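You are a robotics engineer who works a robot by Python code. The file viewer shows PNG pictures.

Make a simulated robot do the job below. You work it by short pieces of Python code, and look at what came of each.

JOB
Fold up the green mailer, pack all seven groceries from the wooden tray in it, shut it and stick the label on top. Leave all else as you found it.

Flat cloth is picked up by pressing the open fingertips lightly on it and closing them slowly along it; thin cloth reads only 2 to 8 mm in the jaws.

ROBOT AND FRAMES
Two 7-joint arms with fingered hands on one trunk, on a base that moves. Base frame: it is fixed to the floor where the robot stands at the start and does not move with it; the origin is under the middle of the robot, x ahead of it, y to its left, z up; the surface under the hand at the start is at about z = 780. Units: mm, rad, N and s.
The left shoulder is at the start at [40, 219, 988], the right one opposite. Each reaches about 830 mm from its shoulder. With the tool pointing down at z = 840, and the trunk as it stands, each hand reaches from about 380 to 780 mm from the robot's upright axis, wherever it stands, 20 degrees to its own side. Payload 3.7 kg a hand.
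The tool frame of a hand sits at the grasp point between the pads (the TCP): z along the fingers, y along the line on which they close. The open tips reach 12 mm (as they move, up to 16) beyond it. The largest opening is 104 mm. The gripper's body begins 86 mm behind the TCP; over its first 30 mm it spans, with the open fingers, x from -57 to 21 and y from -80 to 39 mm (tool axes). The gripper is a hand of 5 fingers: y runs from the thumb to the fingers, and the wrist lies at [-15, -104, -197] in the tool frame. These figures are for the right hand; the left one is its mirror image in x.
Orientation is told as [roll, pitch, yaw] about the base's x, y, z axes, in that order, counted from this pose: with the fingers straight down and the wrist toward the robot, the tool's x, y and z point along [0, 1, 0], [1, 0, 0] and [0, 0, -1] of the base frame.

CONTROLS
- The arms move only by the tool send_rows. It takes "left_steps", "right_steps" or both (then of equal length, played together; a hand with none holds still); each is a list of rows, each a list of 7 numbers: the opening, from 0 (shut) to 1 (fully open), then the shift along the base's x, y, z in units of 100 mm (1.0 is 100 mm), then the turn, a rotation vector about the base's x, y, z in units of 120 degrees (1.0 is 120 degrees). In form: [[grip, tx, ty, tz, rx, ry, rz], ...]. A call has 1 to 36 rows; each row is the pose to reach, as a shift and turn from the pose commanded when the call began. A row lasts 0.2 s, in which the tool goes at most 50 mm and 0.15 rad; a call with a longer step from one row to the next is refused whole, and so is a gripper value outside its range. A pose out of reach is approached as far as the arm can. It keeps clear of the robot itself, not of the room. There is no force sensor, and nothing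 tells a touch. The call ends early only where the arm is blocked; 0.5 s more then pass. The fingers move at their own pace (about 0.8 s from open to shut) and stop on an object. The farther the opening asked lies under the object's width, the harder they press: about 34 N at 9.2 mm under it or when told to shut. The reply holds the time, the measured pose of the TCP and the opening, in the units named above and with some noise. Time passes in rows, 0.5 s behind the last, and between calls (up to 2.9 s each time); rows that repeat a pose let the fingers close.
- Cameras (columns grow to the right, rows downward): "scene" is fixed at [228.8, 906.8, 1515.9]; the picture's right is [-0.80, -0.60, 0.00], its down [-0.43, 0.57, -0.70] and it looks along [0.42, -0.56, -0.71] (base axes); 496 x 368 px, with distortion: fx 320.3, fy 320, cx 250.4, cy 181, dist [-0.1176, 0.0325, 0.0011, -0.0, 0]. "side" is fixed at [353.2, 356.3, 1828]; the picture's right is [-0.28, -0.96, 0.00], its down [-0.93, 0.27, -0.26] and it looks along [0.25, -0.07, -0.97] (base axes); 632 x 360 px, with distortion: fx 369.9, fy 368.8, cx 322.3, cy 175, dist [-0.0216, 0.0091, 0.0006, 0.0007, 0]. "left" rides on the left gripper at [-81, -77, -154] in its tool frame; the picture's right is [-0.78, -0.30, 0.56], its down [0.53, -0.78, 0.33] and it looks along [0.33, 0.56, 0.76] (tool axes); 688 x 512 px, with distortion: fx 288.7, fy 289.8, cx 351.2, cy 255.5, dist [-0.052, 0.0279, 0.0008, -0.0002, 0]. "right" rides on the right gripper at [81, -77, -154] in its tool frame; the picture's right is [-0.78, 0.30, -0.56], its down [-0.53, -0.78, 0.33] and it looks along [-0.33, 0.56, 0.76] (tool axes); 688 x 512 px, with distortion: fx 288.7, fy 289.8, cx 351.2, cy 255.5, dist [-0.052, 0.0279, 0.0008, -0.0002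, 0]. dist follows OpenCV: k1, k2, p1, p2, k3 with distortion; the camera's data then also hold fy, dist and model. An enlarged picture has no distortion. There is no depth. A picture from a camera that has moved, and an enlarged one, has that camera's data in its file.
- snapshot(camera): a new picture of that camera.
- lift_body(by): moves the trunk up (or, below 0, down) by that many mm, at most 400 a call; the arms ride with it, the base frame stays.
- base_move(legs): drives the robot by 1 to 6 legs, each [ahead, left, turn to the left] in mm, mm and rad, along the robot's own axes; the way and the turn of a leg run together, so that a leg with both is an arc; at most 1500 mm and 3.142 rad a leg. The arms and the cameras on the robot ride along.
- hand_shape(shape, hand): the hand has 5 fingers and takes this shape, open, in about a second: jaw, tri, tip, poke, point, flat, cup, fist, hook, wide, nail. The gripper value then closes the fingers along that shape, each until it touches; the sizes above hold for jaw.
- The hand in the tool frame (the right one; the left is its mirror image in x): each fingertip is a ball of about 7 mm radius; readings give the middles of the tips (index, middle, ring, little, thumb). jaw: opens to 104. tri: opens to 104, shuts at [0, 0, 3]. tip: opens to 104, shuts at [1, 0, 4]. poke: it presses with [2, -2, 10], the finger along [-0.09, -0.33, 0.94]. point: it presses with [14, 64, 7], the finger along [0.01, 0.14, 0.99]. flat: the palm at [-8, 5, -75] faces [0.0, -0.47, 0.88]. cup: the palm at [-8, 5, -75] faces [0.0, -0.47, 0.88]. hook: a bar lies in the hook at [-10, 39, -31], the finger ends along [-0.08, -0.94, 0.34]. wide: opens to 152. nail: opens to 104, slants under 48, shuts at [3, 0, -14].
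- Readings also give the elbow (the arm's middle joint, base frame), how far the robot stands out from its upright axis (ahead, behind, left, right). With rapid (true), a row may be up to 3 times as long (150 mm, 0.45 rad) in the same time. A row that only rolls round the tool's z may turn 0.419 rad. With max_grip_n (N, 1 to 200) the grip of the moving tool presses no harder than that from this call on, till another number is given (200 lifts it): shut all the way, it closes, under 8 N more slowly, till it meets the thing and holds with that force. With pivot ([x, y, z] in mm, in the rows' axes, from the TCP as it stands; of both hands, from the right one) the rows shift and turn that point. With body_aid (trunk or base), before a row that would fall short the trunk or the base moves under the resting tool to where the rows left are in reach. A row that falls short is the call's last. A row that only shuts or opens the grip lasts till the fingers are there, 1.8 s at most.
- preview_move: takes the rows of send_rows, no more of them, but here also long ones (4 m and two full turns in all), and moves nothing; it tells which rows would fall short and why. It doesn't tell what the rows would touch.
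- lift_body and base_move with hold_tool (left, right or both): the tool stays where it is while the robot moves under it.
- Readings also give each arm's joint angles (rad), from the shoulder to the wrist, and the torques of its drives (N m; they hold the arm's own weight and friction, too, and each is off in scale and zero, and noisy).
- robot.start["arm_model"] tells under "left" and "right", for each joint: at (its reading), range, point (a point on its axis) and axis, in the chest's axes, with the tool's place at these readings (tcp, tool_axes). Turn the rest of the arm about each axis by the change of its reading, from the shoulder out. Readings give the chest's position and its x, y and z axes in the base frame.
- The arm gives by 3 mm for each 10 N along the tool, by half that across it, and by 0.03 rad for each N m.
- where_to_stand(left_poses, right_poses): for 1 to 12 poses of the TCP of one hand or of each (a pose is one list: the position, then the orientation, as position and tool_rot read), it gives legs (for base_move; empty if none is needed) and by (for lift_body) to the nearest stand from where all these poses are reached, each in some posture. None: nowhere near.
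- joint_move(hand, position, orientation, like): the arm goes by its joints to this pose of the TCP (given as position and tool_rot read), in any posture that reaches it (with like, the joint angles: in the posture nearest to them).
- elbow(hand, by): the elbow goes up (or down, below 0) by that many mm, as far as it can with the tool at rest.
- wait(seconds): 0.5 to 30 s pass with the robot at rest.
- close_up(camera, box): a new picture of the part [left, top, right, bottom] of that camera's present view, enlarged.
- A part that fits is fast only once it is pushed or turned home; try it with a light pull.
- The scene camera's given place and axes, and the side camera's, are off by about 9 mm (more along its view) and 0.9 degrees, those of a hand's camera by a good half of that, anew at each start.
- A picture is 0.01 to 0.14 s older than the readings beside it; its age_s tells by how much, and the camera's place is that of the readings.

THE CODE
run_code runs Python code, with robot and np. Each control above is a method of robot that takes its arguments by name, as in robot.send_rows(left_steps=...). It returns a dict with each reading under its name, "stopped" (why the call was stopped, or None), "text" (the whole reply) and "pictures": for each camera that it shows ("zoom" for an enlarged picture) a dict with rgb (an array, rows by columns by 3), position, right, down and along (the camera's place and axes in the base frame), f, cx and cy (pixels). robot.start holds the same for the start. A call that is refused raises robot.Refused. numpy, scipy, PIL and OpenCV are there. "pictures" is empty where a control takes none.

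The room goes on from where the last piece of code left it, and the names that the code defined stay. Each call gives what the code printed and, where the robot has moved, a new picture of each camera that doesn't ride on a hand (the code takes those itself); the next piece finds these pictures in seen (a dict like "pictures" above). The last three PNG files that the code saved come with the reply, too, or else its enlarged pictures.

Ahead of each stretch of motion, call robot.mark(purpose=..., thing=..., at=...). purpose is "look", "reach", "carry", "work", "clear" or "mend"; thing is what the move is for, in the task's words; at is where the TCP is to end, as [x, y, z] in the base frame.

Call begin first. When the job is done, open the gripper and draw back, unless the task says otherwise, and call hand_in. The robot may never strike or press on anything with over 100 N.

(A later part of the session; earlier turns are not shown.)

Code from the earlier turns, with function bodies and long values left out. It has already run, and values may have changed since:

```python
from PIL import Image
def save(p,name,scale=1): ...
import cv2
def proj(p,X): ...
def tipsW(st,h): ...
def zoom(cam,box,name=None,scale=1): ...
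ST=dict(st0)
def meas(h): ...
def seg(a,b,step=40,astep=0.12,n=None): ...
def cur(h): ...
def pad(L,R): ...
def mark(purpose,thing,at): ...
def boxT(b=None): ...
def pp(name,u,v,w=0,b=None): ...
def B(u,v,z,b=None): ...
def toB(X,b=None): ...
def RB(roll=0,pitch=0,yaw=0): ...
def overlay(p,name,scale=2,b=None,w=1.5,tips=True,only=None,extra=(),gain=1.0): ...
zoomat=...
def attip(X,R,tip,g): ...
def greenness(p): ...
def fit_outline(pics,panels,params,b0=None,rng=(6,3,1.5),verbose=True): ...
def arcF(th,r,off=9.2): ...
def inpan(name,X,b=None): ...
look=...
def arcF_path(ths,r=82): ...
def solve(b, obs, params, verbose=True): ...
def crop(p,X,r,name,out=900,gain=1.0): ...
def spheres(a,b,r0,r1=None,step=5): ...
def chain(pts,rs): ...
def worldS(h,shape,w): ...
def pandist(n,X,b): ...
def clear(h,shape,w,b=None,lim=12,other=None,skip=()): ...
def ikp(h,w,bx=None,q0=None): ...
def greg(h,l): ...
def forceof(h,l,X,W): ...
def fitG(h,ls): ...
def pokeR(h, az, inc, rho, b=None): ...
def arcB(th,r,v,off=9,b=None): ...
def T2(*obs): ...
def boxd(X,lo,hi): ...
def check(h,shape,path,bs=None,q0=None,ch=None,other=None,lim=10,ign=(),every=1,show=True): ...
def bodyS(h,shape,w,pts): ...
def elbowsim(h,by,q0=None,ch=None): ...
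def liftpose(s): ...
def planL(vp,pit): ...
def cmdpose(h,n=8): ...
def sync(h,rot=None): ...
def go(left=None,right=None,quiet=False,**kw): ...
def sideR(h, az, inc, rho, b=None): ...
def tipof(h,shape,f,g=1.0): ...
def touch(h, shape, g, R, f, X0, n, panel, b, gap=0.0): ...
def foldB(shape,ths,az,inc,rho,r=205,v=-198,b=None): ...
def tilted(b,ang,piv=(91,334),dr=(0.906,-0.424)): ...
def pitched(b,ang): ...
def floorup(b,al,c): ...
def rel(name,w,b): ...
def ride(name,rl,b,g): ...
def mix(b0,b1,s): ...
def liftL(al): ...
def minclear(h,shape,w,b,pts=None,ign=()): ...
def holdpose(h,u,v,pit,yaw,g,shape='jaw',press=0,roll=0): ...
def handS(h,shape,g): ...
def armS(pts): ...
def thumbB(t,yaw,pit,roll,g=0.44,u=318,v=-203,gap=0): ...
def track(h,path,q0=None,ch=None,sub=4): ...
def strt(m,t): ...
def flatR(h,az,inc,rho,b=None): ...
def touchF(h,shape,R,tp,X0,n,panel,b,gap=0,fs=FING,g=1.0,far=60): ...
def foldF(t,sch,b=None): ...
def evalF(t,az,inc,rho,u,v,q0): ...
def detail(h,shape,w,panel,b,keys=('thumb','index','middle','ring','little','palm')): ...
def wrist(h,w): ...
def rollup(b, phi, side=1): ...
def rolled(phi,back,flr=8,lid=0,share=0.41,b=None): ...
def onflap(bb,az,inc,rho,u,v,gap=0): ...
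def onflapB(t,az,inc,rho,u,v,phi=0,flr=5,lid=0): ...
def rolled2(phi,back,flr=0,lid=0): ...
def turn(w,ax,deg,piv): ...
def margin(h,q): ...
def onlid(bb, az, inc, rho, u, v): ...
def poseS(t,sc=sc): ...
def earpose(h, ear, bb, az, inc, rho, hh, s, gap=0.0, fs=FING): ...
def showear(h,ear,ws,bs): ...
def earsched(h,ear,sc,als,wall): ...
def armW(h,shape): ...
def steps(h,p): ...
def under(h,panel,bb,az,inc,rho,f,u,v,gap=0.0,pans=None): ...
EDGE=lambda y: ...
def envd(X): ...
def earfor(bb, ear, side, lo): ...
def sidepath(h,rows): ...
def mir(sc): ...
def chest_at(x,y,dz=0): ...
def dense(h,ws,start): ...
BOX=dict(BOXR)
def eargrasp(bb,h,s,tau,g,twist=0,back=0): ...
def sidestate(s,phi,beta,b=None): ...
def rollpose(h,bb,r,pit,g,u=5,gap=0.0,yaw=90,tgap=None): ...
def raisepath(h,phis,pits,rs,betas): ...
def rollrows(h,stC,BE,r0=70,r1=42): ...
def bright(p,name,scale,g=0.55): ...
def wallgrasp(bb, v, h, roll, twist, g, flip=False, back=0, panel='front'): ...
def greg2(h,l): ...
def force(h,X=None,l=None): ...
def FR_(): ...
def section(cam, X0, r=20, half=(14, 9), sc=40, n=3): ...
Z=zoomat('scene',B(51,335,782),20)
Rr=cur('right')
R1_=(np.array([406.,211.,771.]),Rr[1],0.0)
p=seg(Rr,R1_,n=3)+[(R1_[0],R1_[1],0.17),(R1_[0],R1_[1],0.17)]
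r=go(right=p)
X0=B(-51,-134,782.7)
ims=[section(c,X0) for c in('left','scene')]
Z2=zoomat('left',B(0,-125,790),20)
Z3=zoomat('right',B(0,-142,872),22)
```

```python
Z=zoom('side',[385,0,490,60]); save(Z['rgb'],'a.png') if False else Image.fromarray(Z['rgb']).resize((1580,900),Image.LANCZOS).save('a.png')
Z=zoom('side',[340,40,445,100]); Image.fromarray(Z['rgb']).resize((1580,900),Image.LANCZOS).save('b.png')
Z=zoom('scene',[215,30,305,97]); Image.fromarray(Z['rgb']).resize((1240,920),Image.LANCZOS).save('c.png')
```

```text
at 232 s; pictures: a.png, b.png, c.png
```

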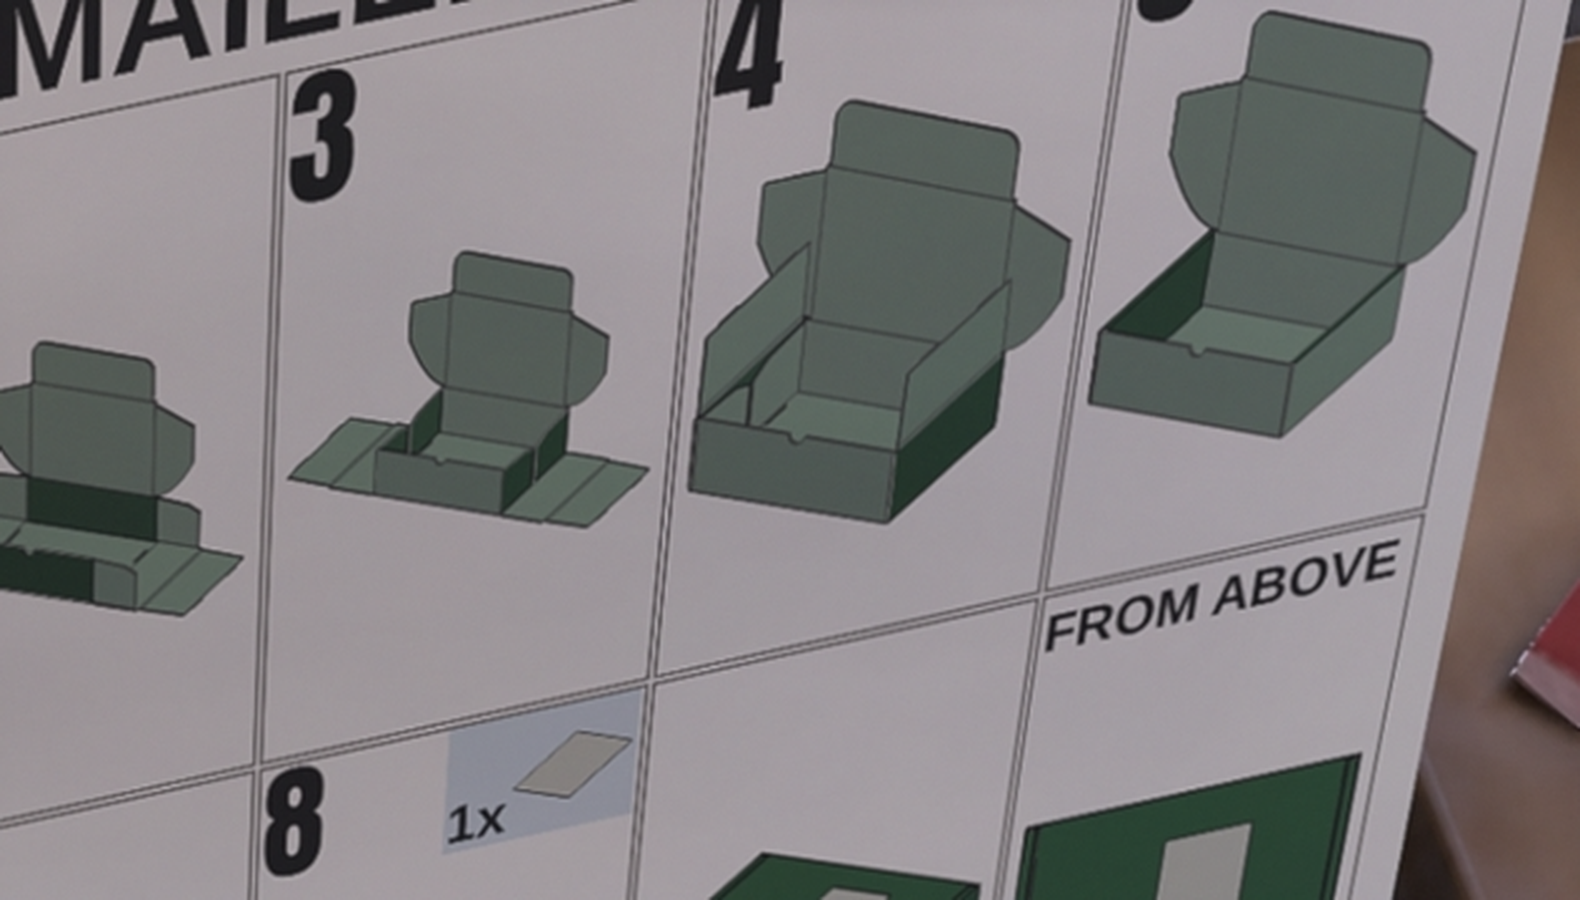

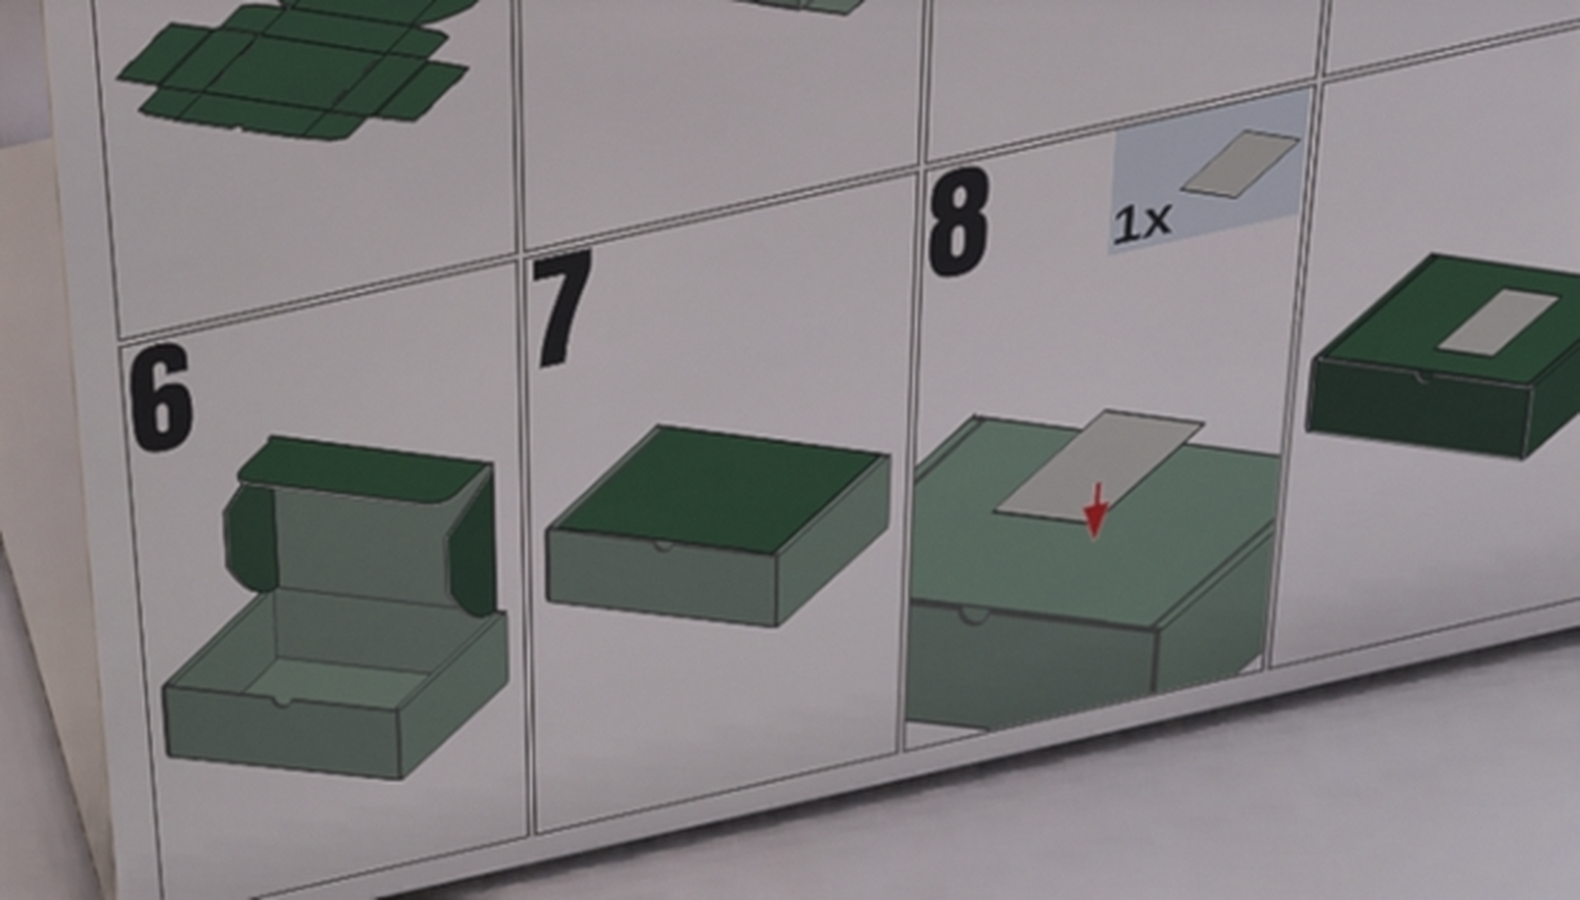

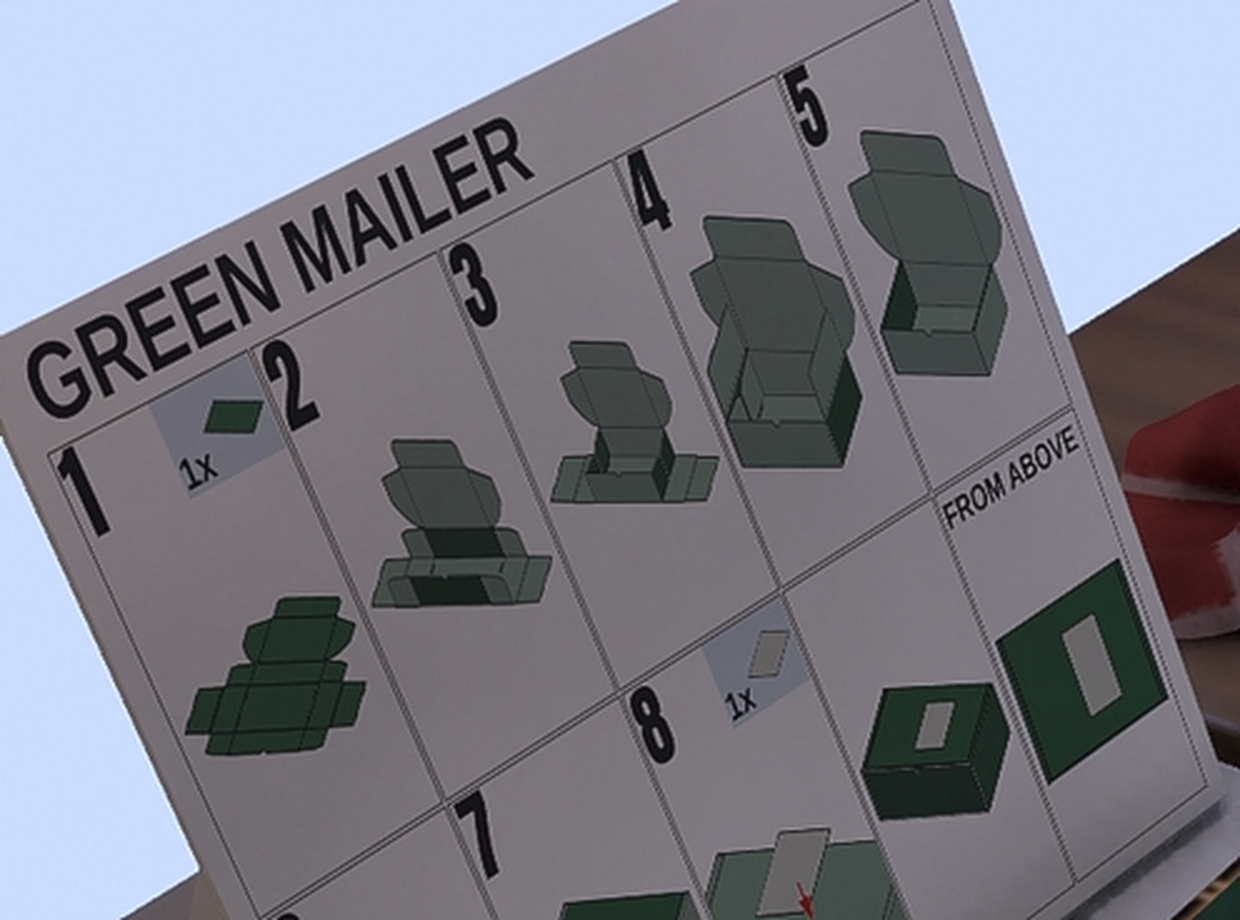

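```python
Rr=cur('right'); Pm,Rm=meas('right')
def leanR(pit,z,y,g): return (np.array([408.5,y,z]),RB(0,pit,90)@RB(0,0,90).T@Rr[1],g)
for pit in (0,-5,-9,-12):
    w=(np.array([409.4,218.5,803]),RB(0,pit,90),0.15); print(pit,detail('right','jaw',w,'spr',dict(BOX,spr=71,inr=109),keys=('thumb','index','little','palm')))
```

```text
0 [('thumb', np.float64(2.0), 1, 19, [-5.0, -221.0, -11.0]), ('index', np.float64(17.1), 2, 19, [-16.0, -267.0, 12.0]), ('little', np.float64(14.0), 1, 14, [42.0, -265.0, 8.0]), ('palm', np.float64(1.6), 2, 40, [-9.0, -253.0, -18.0])]
-5 [('thumb', np.float64(8.2), 1, 19, [-5.0, -214.0, -11.0]), ('index', np.float64(10.8), 2, 19, [-16.0, -262.0, 8.0]), ('little', np.float64(7.7), 1, 14, [42.0, -259.0, 4.0]), ('palm', np.float64(-0.5), 1, 40, [-10.0, -251.0, -16.0])]
-9 [('thumb', np.float64(13.3), 1, 19, [-5.0, -208.0, -11.0]), ('index', np.float64(5.8), 2, 19, [-16.0, -257.0, 5.0]), ('little', np.float64(2.9), 1, 14, [42.0, -255.0, 1.0]), ('palm', np.float64(-1.5), 0, 40, [-12.0, -252.0, -13.0])]
-12 [('thumb', np.float64(17.1), 1, 19, [-5.0, -204.0, -11.0]), ('index', np.float64(2.1), 2, 19, [-16.0, -254.0, 3.0]), ('little', np.float64(-0.6), 1, 14, [42.0, -251.0, -0.0]), ('palm', np.float64(-2.1), 20, 40, [20.0, -248.0, -14.0])]
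at 232 s; pictures: none, as the robot has not moved
```

```python
p=[leanR(-3,788,216,0.17),leanR(-7,796,218,0.17),leanR(-7,788,217,0.17),leanR(-7,779,215.5,0.17),leanR(-7,774,215,0.17)]
r=go(right=p); print(force('right',B(10,-138,878)),force('left'))
X0=B(-51,-134,782.7); ims=[section(c,X0) for c in('left','scene')]
Image.fromarray(np.vstack(ims)).save('a.png')
Z3=zoomat('right',B(-30,-140,872),60); bright(Z3,'c.png',1.2)
Z2=zoomat('left',B(0,-125,820),60); bright(Z2,'b.png',1.6)
```

```text
right meas [409.9 222.  795.7] meas-cmd [ 1.4  7.  21.7] rot err [-0.016 -0.023  0.014] w 18.4 q [ 1.13  0.83 -1.38  1.72  1.84 -0.93 -0.97] elbow [220.4, -115.5, 1008.5]
[  3.9  -6.6 -37.9] [-3.3 -0.8 -3.8]
left elev 21.1
scene elev 46.9
at 234 s; pictures: scene, side, a.png, c.png, b.png
```

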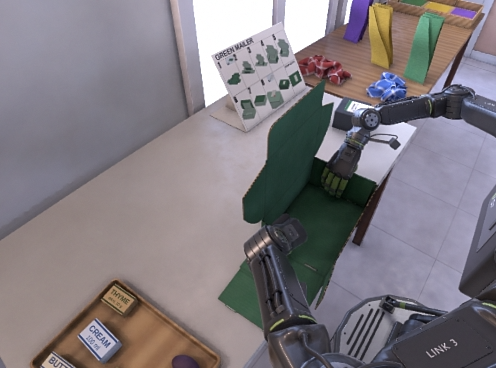

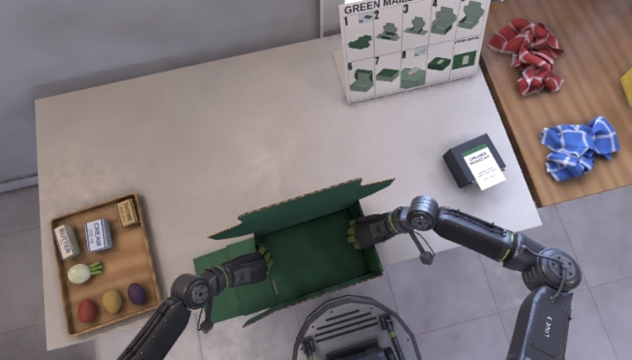

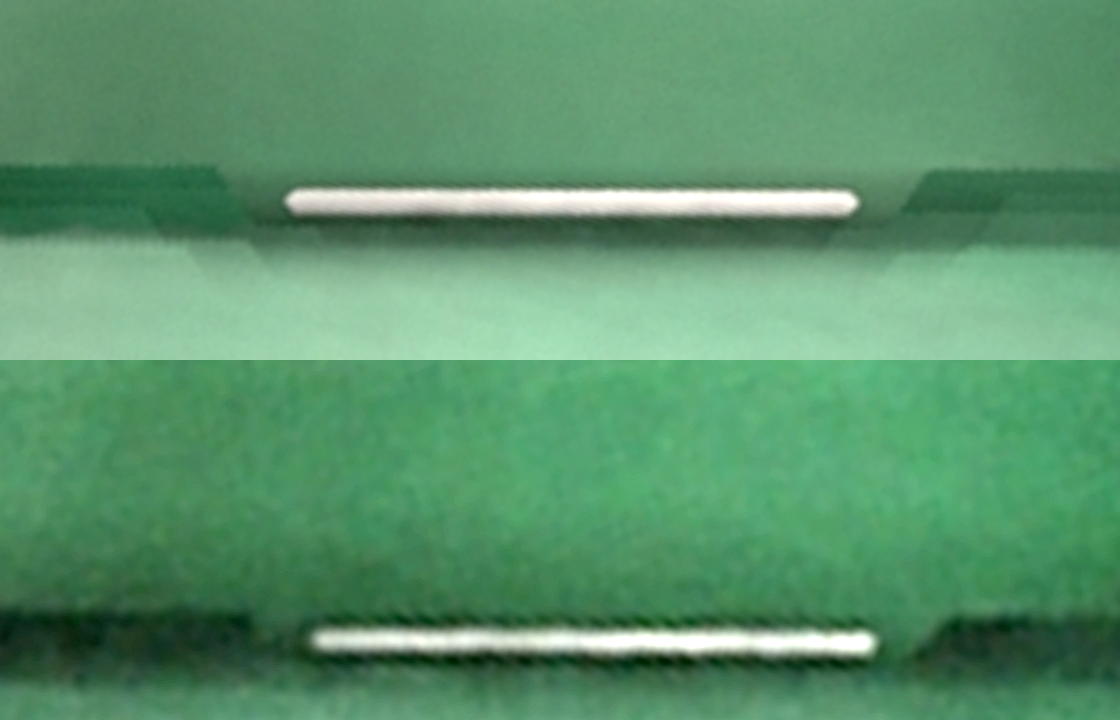

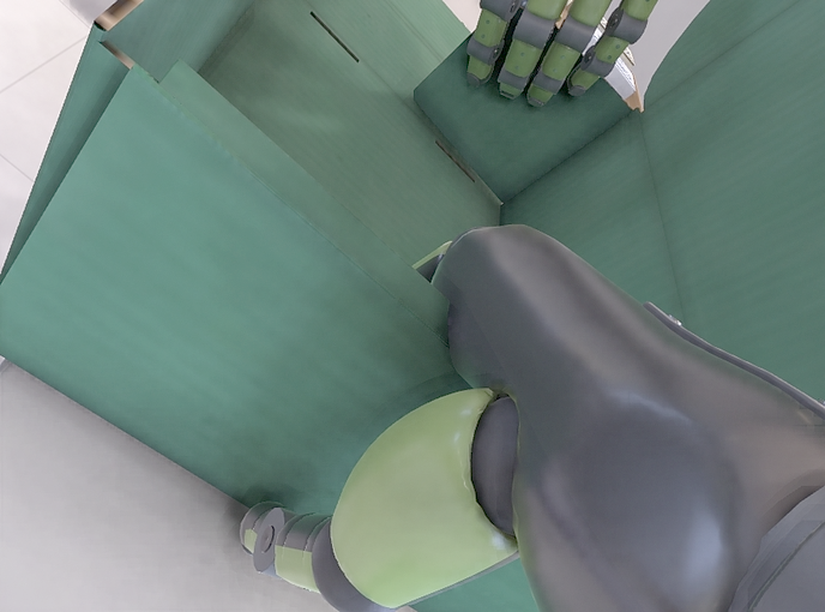

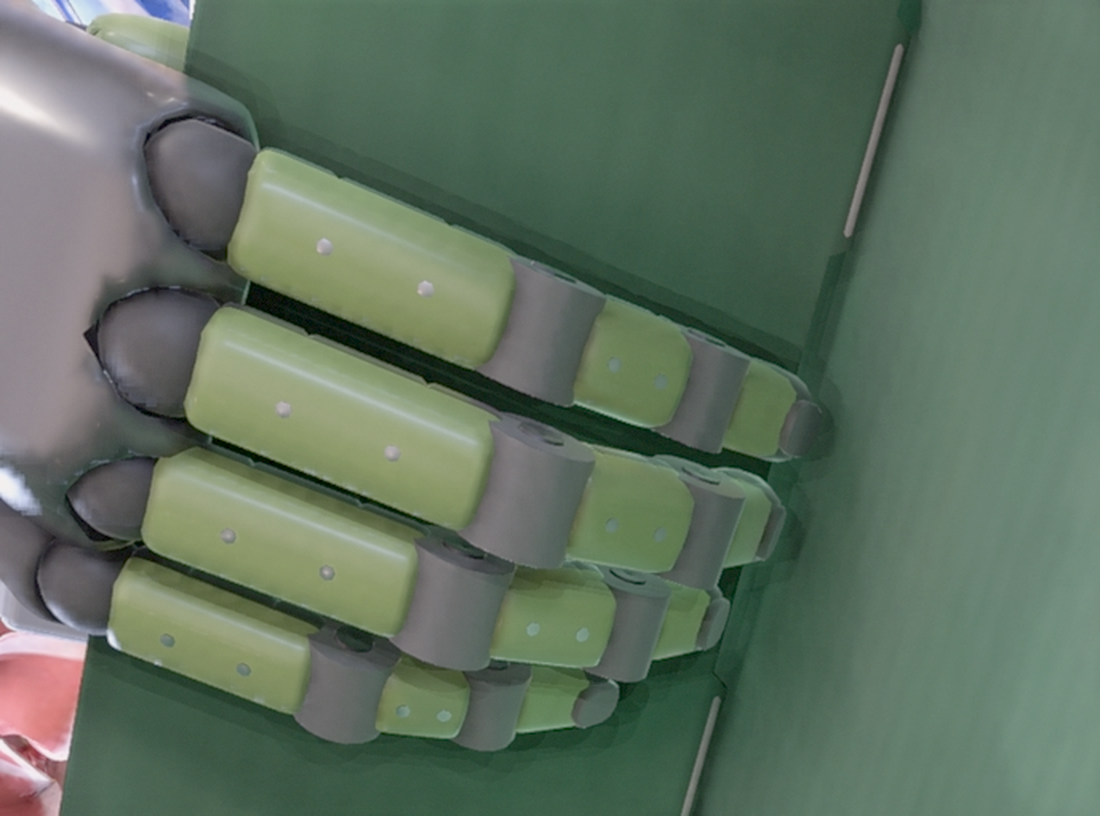

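```python
b=look(dict(BOX,spr=72,inr=104,front=85),['x','y','yaw','front','back','lid'],rng=(8,5,3,1.5))
print({k:round(v,1) for k,v in b.items()}); BOX.update(b)
Z=zoomat('side',B(-30,-135,830),40); bright(Z,'a.png',2); overlay(Z,'b.png',2,b=BOX)
Z3=zoomat('right',B(-93,-140,872),15); bright(Z3,'c.png',1.2)
print(ST['right_fingertips'])
```

```text
680 pts, med res 0.58 {'x': 412.1, 'y': 353.6, 'yaw': 1.9, 'front': 84.9, 'back': 90.3, 'lid': 0.9}
{'x': 412.1, 'y': 353.6, 'yaw': 1.9, 'z': 781.2, 'efl': -9.6, 'efr': 92, 'front': 84.9, 'back': 90.3, 'lid': 0.9, 'flr': 0, 'ebr': 91, 'outr': 90.5, 'inr': 104, 'spr': 72, 'ebl': 71}
[[5.7, 16.6, 3.3], [-11.2, 16.5, 3.8], [-27.7, 16.0, -0.1], [-43.4, 18.8, -12.3], [-0.4, -17.7, 2.9]]
at 234 s; pictures: a.png, b.png, c.png
```

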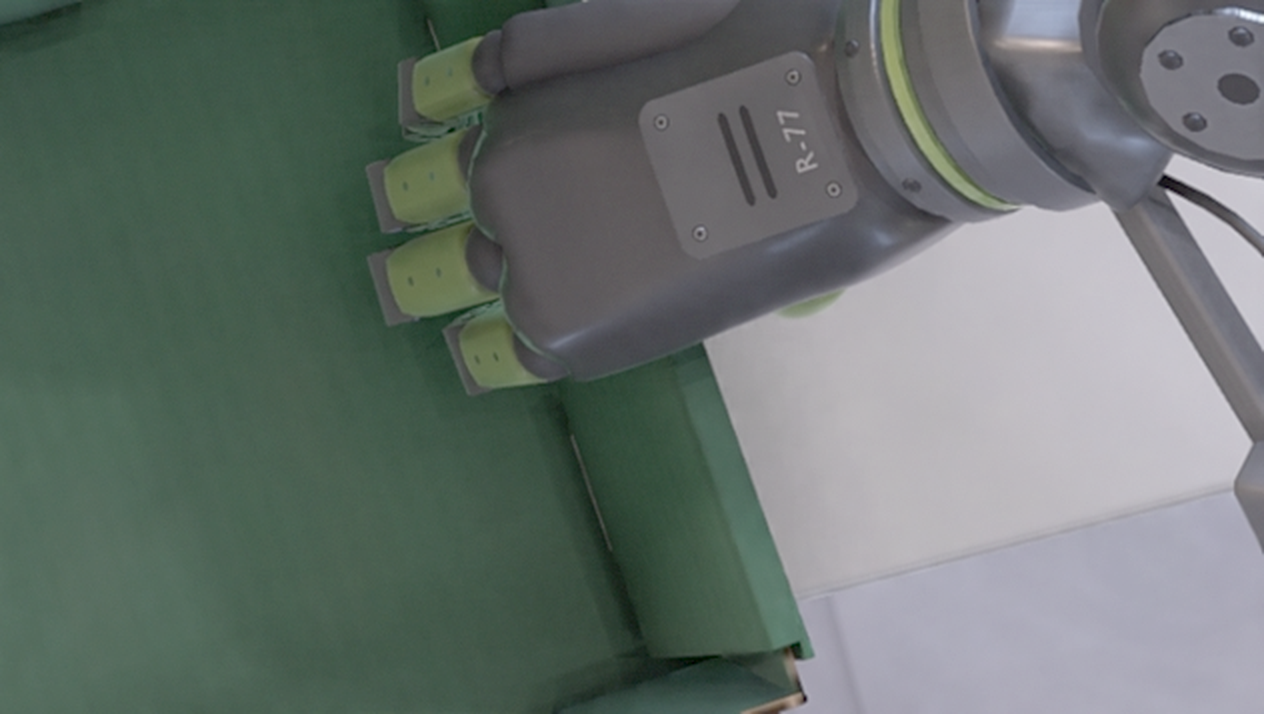

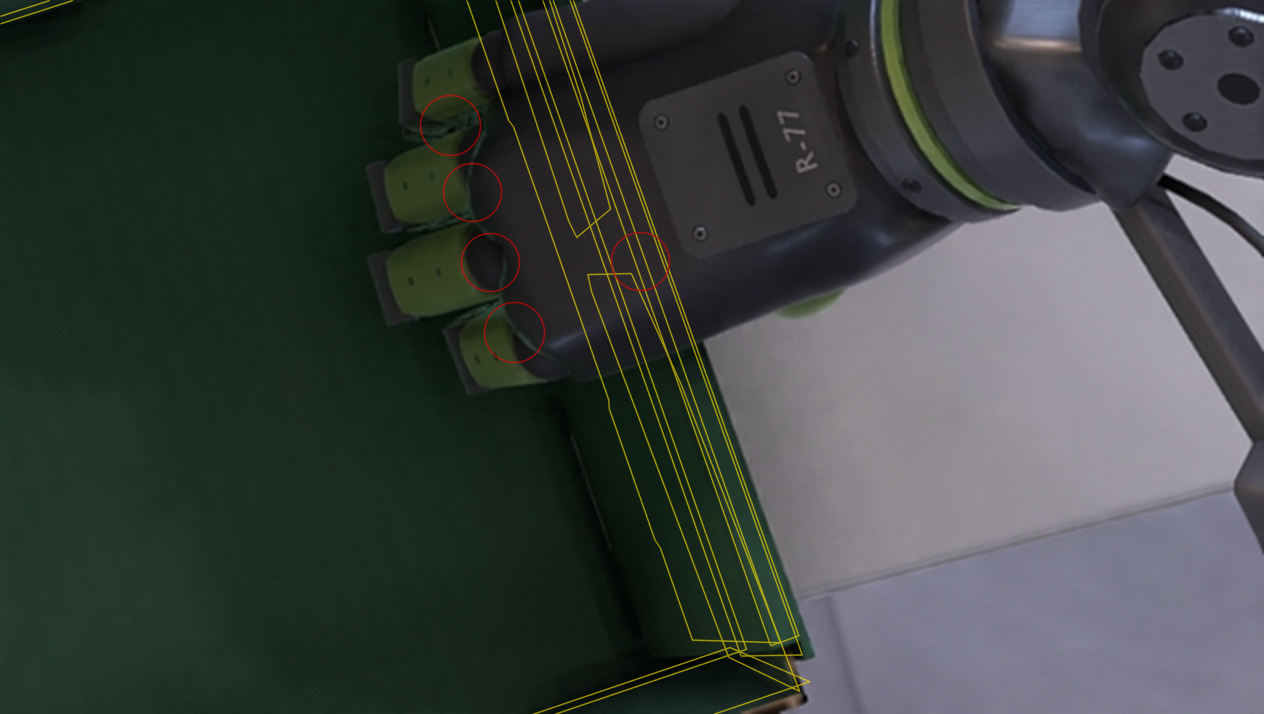

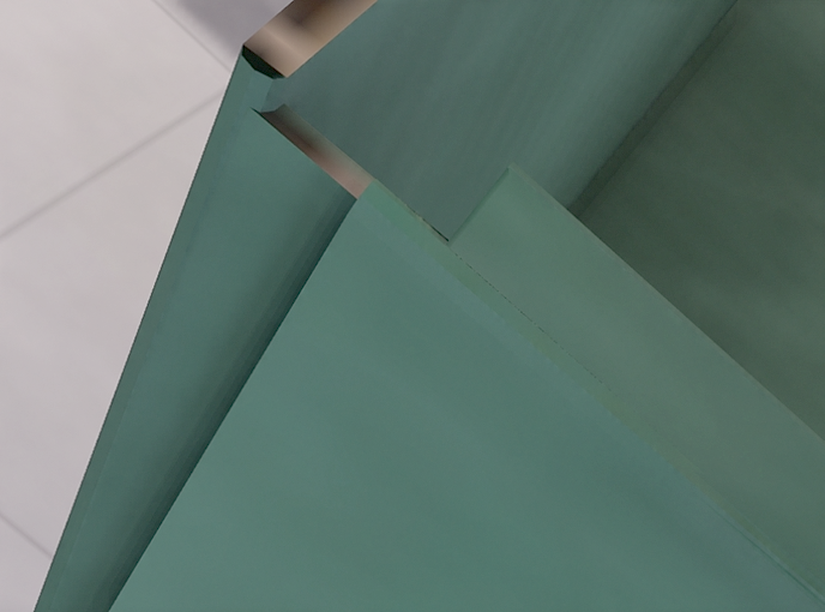

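```python
ims=[section('left',B(-92,-140,876),half=(14,18),sc=40),section('left',B(80,-140,876),half=(14,9),sc=40)]
Image.fromarray(np.vstack(ims)).save('a.png')
Z=zoomat('scene',B(-92,-140,876),10); bright(Z,'b.png',2.5)
ims=[section('scene',B(-92,-140,876),half=(14,18),sc=40,n=6),section('side',B(-92,-140,876),half=(14,12),sc=40,n=6)]
Image.fromarray(np.vstack(ims)).save('c.png')
```

```text
left elev 8.4
left elev 8.4
scene elev 42.4
side elev 81.3
at 234 s; pictures: a.png, b.png, c.png
```

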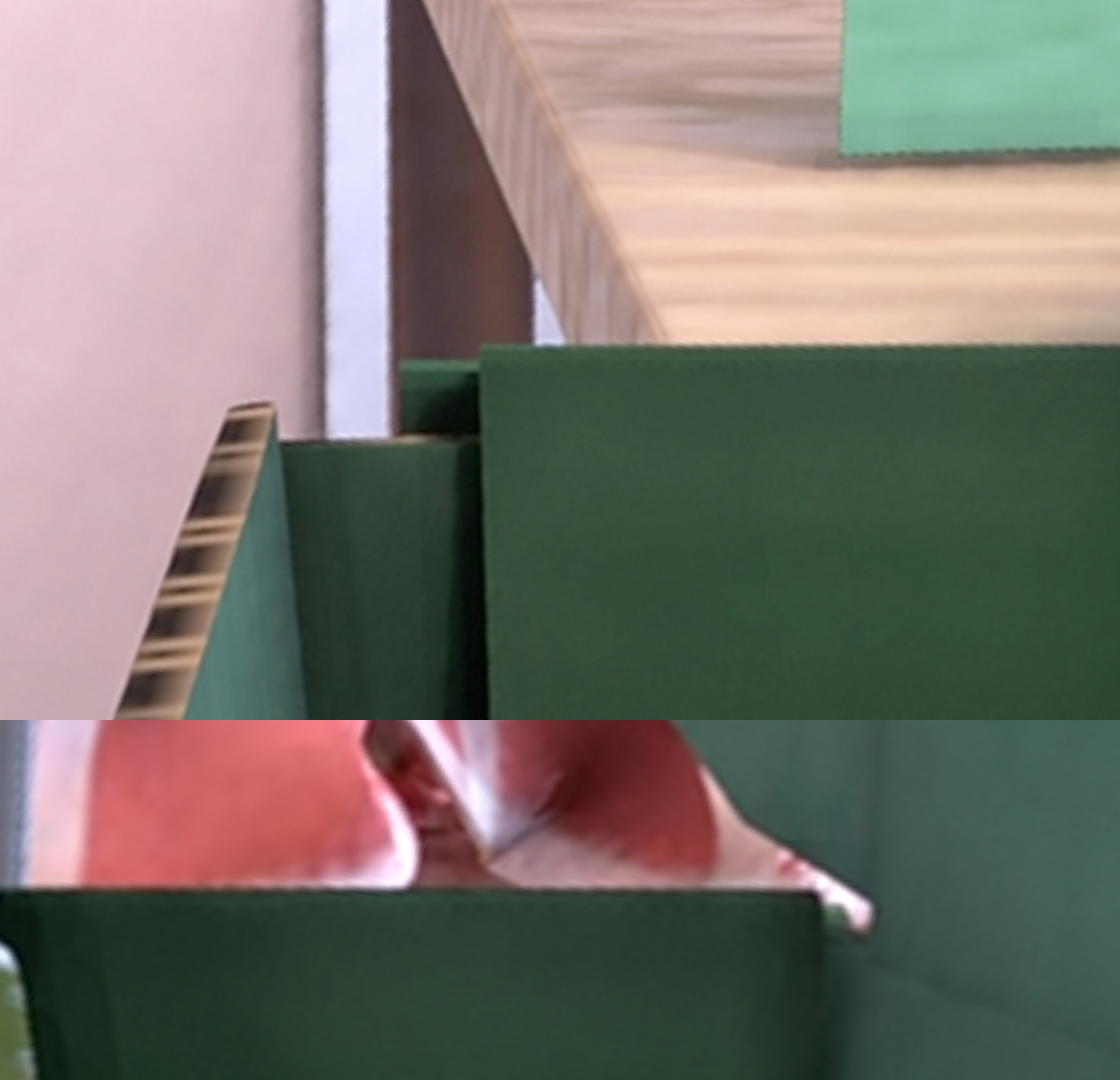

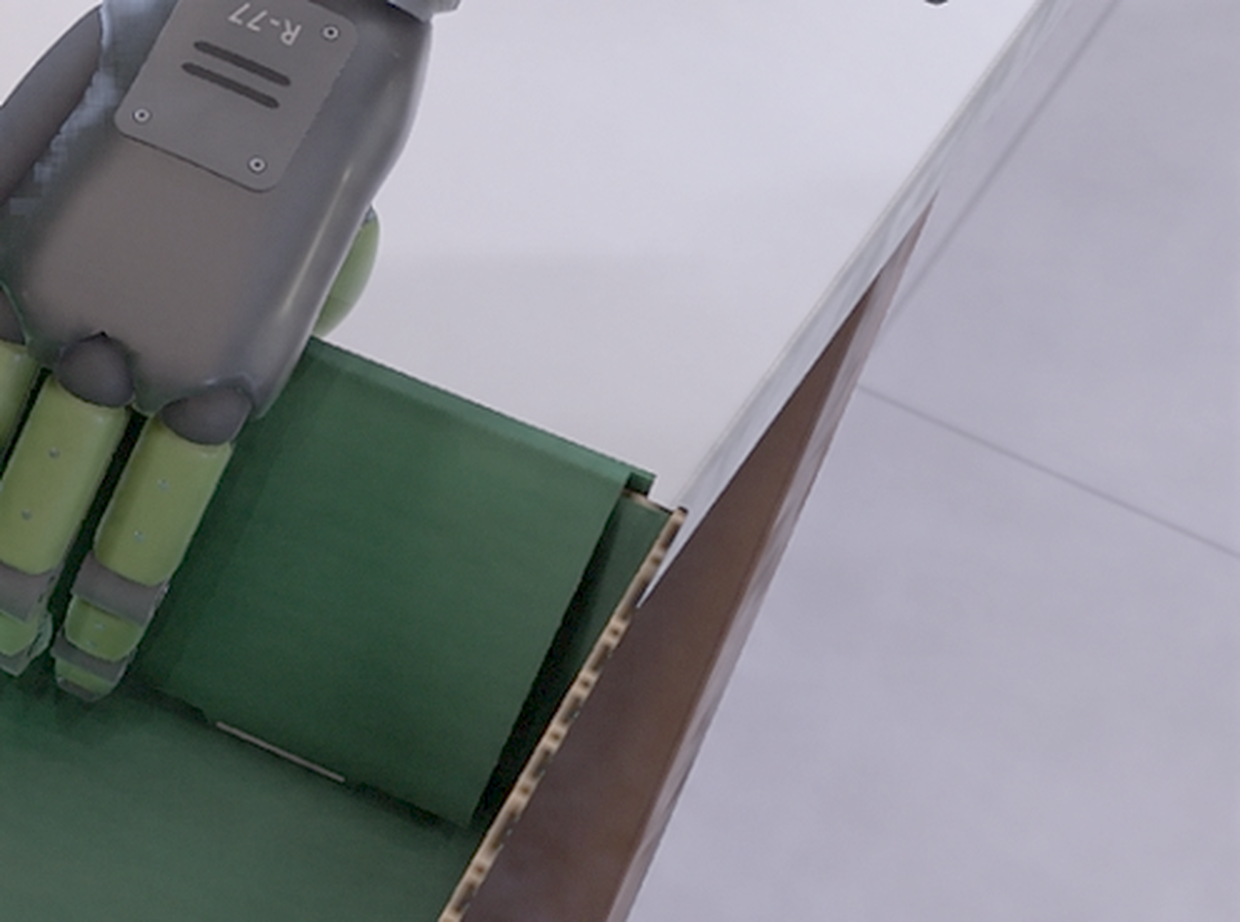

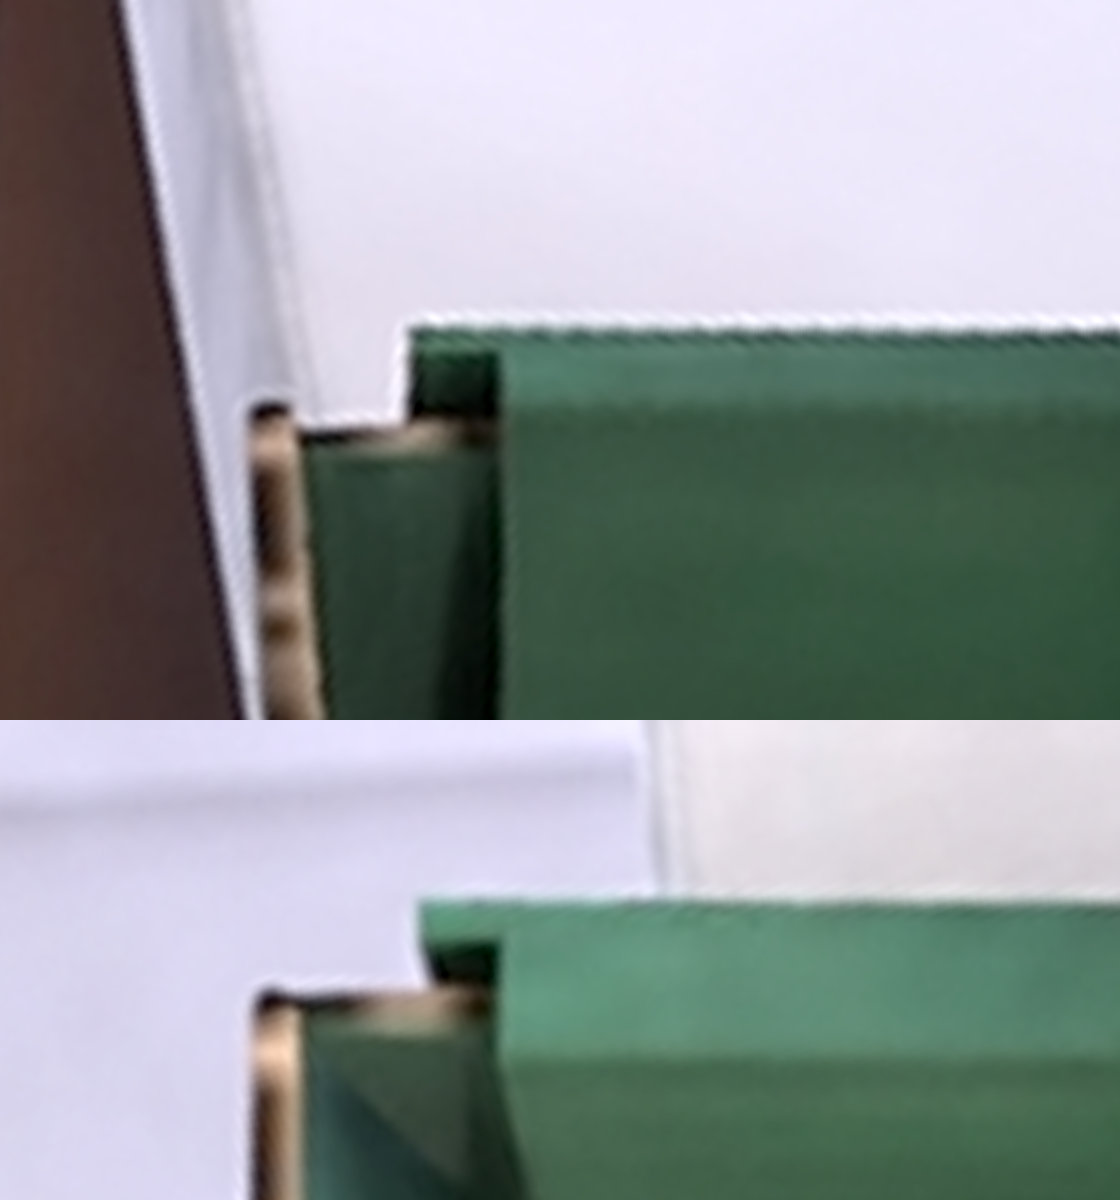

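```python
p=[leanR(-7,797,220.5,0.17),leanR(-3,801,219,0.17),leanR(0,802,216.5,0.08),leanR(0,802,214.5,0),leanR(0,794,213,0),leanR(0,787,212,0)]
mark('mend','green mailer right inner wall',[409,214,798])
r=go(right=p,max_grip_n=22); print(force('right',B(10,-138,878)),force('left'))
b=look(dict(BOX,spr=72,inr=108,front=85),['x','y','yaw','front','back','lid'],rng=(8,5,3,1.5))
print({k:round(v,1) for k,v in b.items()}); BOX.update(b)
X0=B(-51,-134,782.7); ims=[section(c,X0) for c in('left','scene')]+[section('left',B(-92,-140,876))]
Image.fromarray(np.vstack(ims)).save('a.png')
Z3=zoomat('right',B(-30,-140,872),60); bright(Z3,'c.png',1.2)
```

```text
right meas [407.8 215.9 797.5] meas-cmd [-0.7  3.9 10.5] rot err [ 0.006 -0.009  0.018] w 12.0 q [ 1.19  0.82 -1.41  1.75  1.75 -1.   -0.86] elbow [230.9, -111.4, 1020.9]
[  2.4  -1.7 -18.2] [-0.8  2.7 -3.9]
664 pts, med res 0.8 {'x': 412.2, 'y': 354.5, 'yaw': 1.6, 'front': 84.8, 'back': 90.5, 'lid': 0.8}
{'x': 412.2, 'y': 354.5, 'yaw': 1.6, 'z': 781.2, 'efl': -9.6, 'efr': 92, 'front': 84.8, 'back': 90.5, 'lid': 0.8, 'flr': 0, 'ebr': 91, 'outr': 90.5, 'inr': 108, 'spr': 72, 'ebl': 71}
left elev 21.0
scene elev 46.7
left elev 8.5
at 236 s; pictures: scene, side, b.png, a.png, c.png
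```

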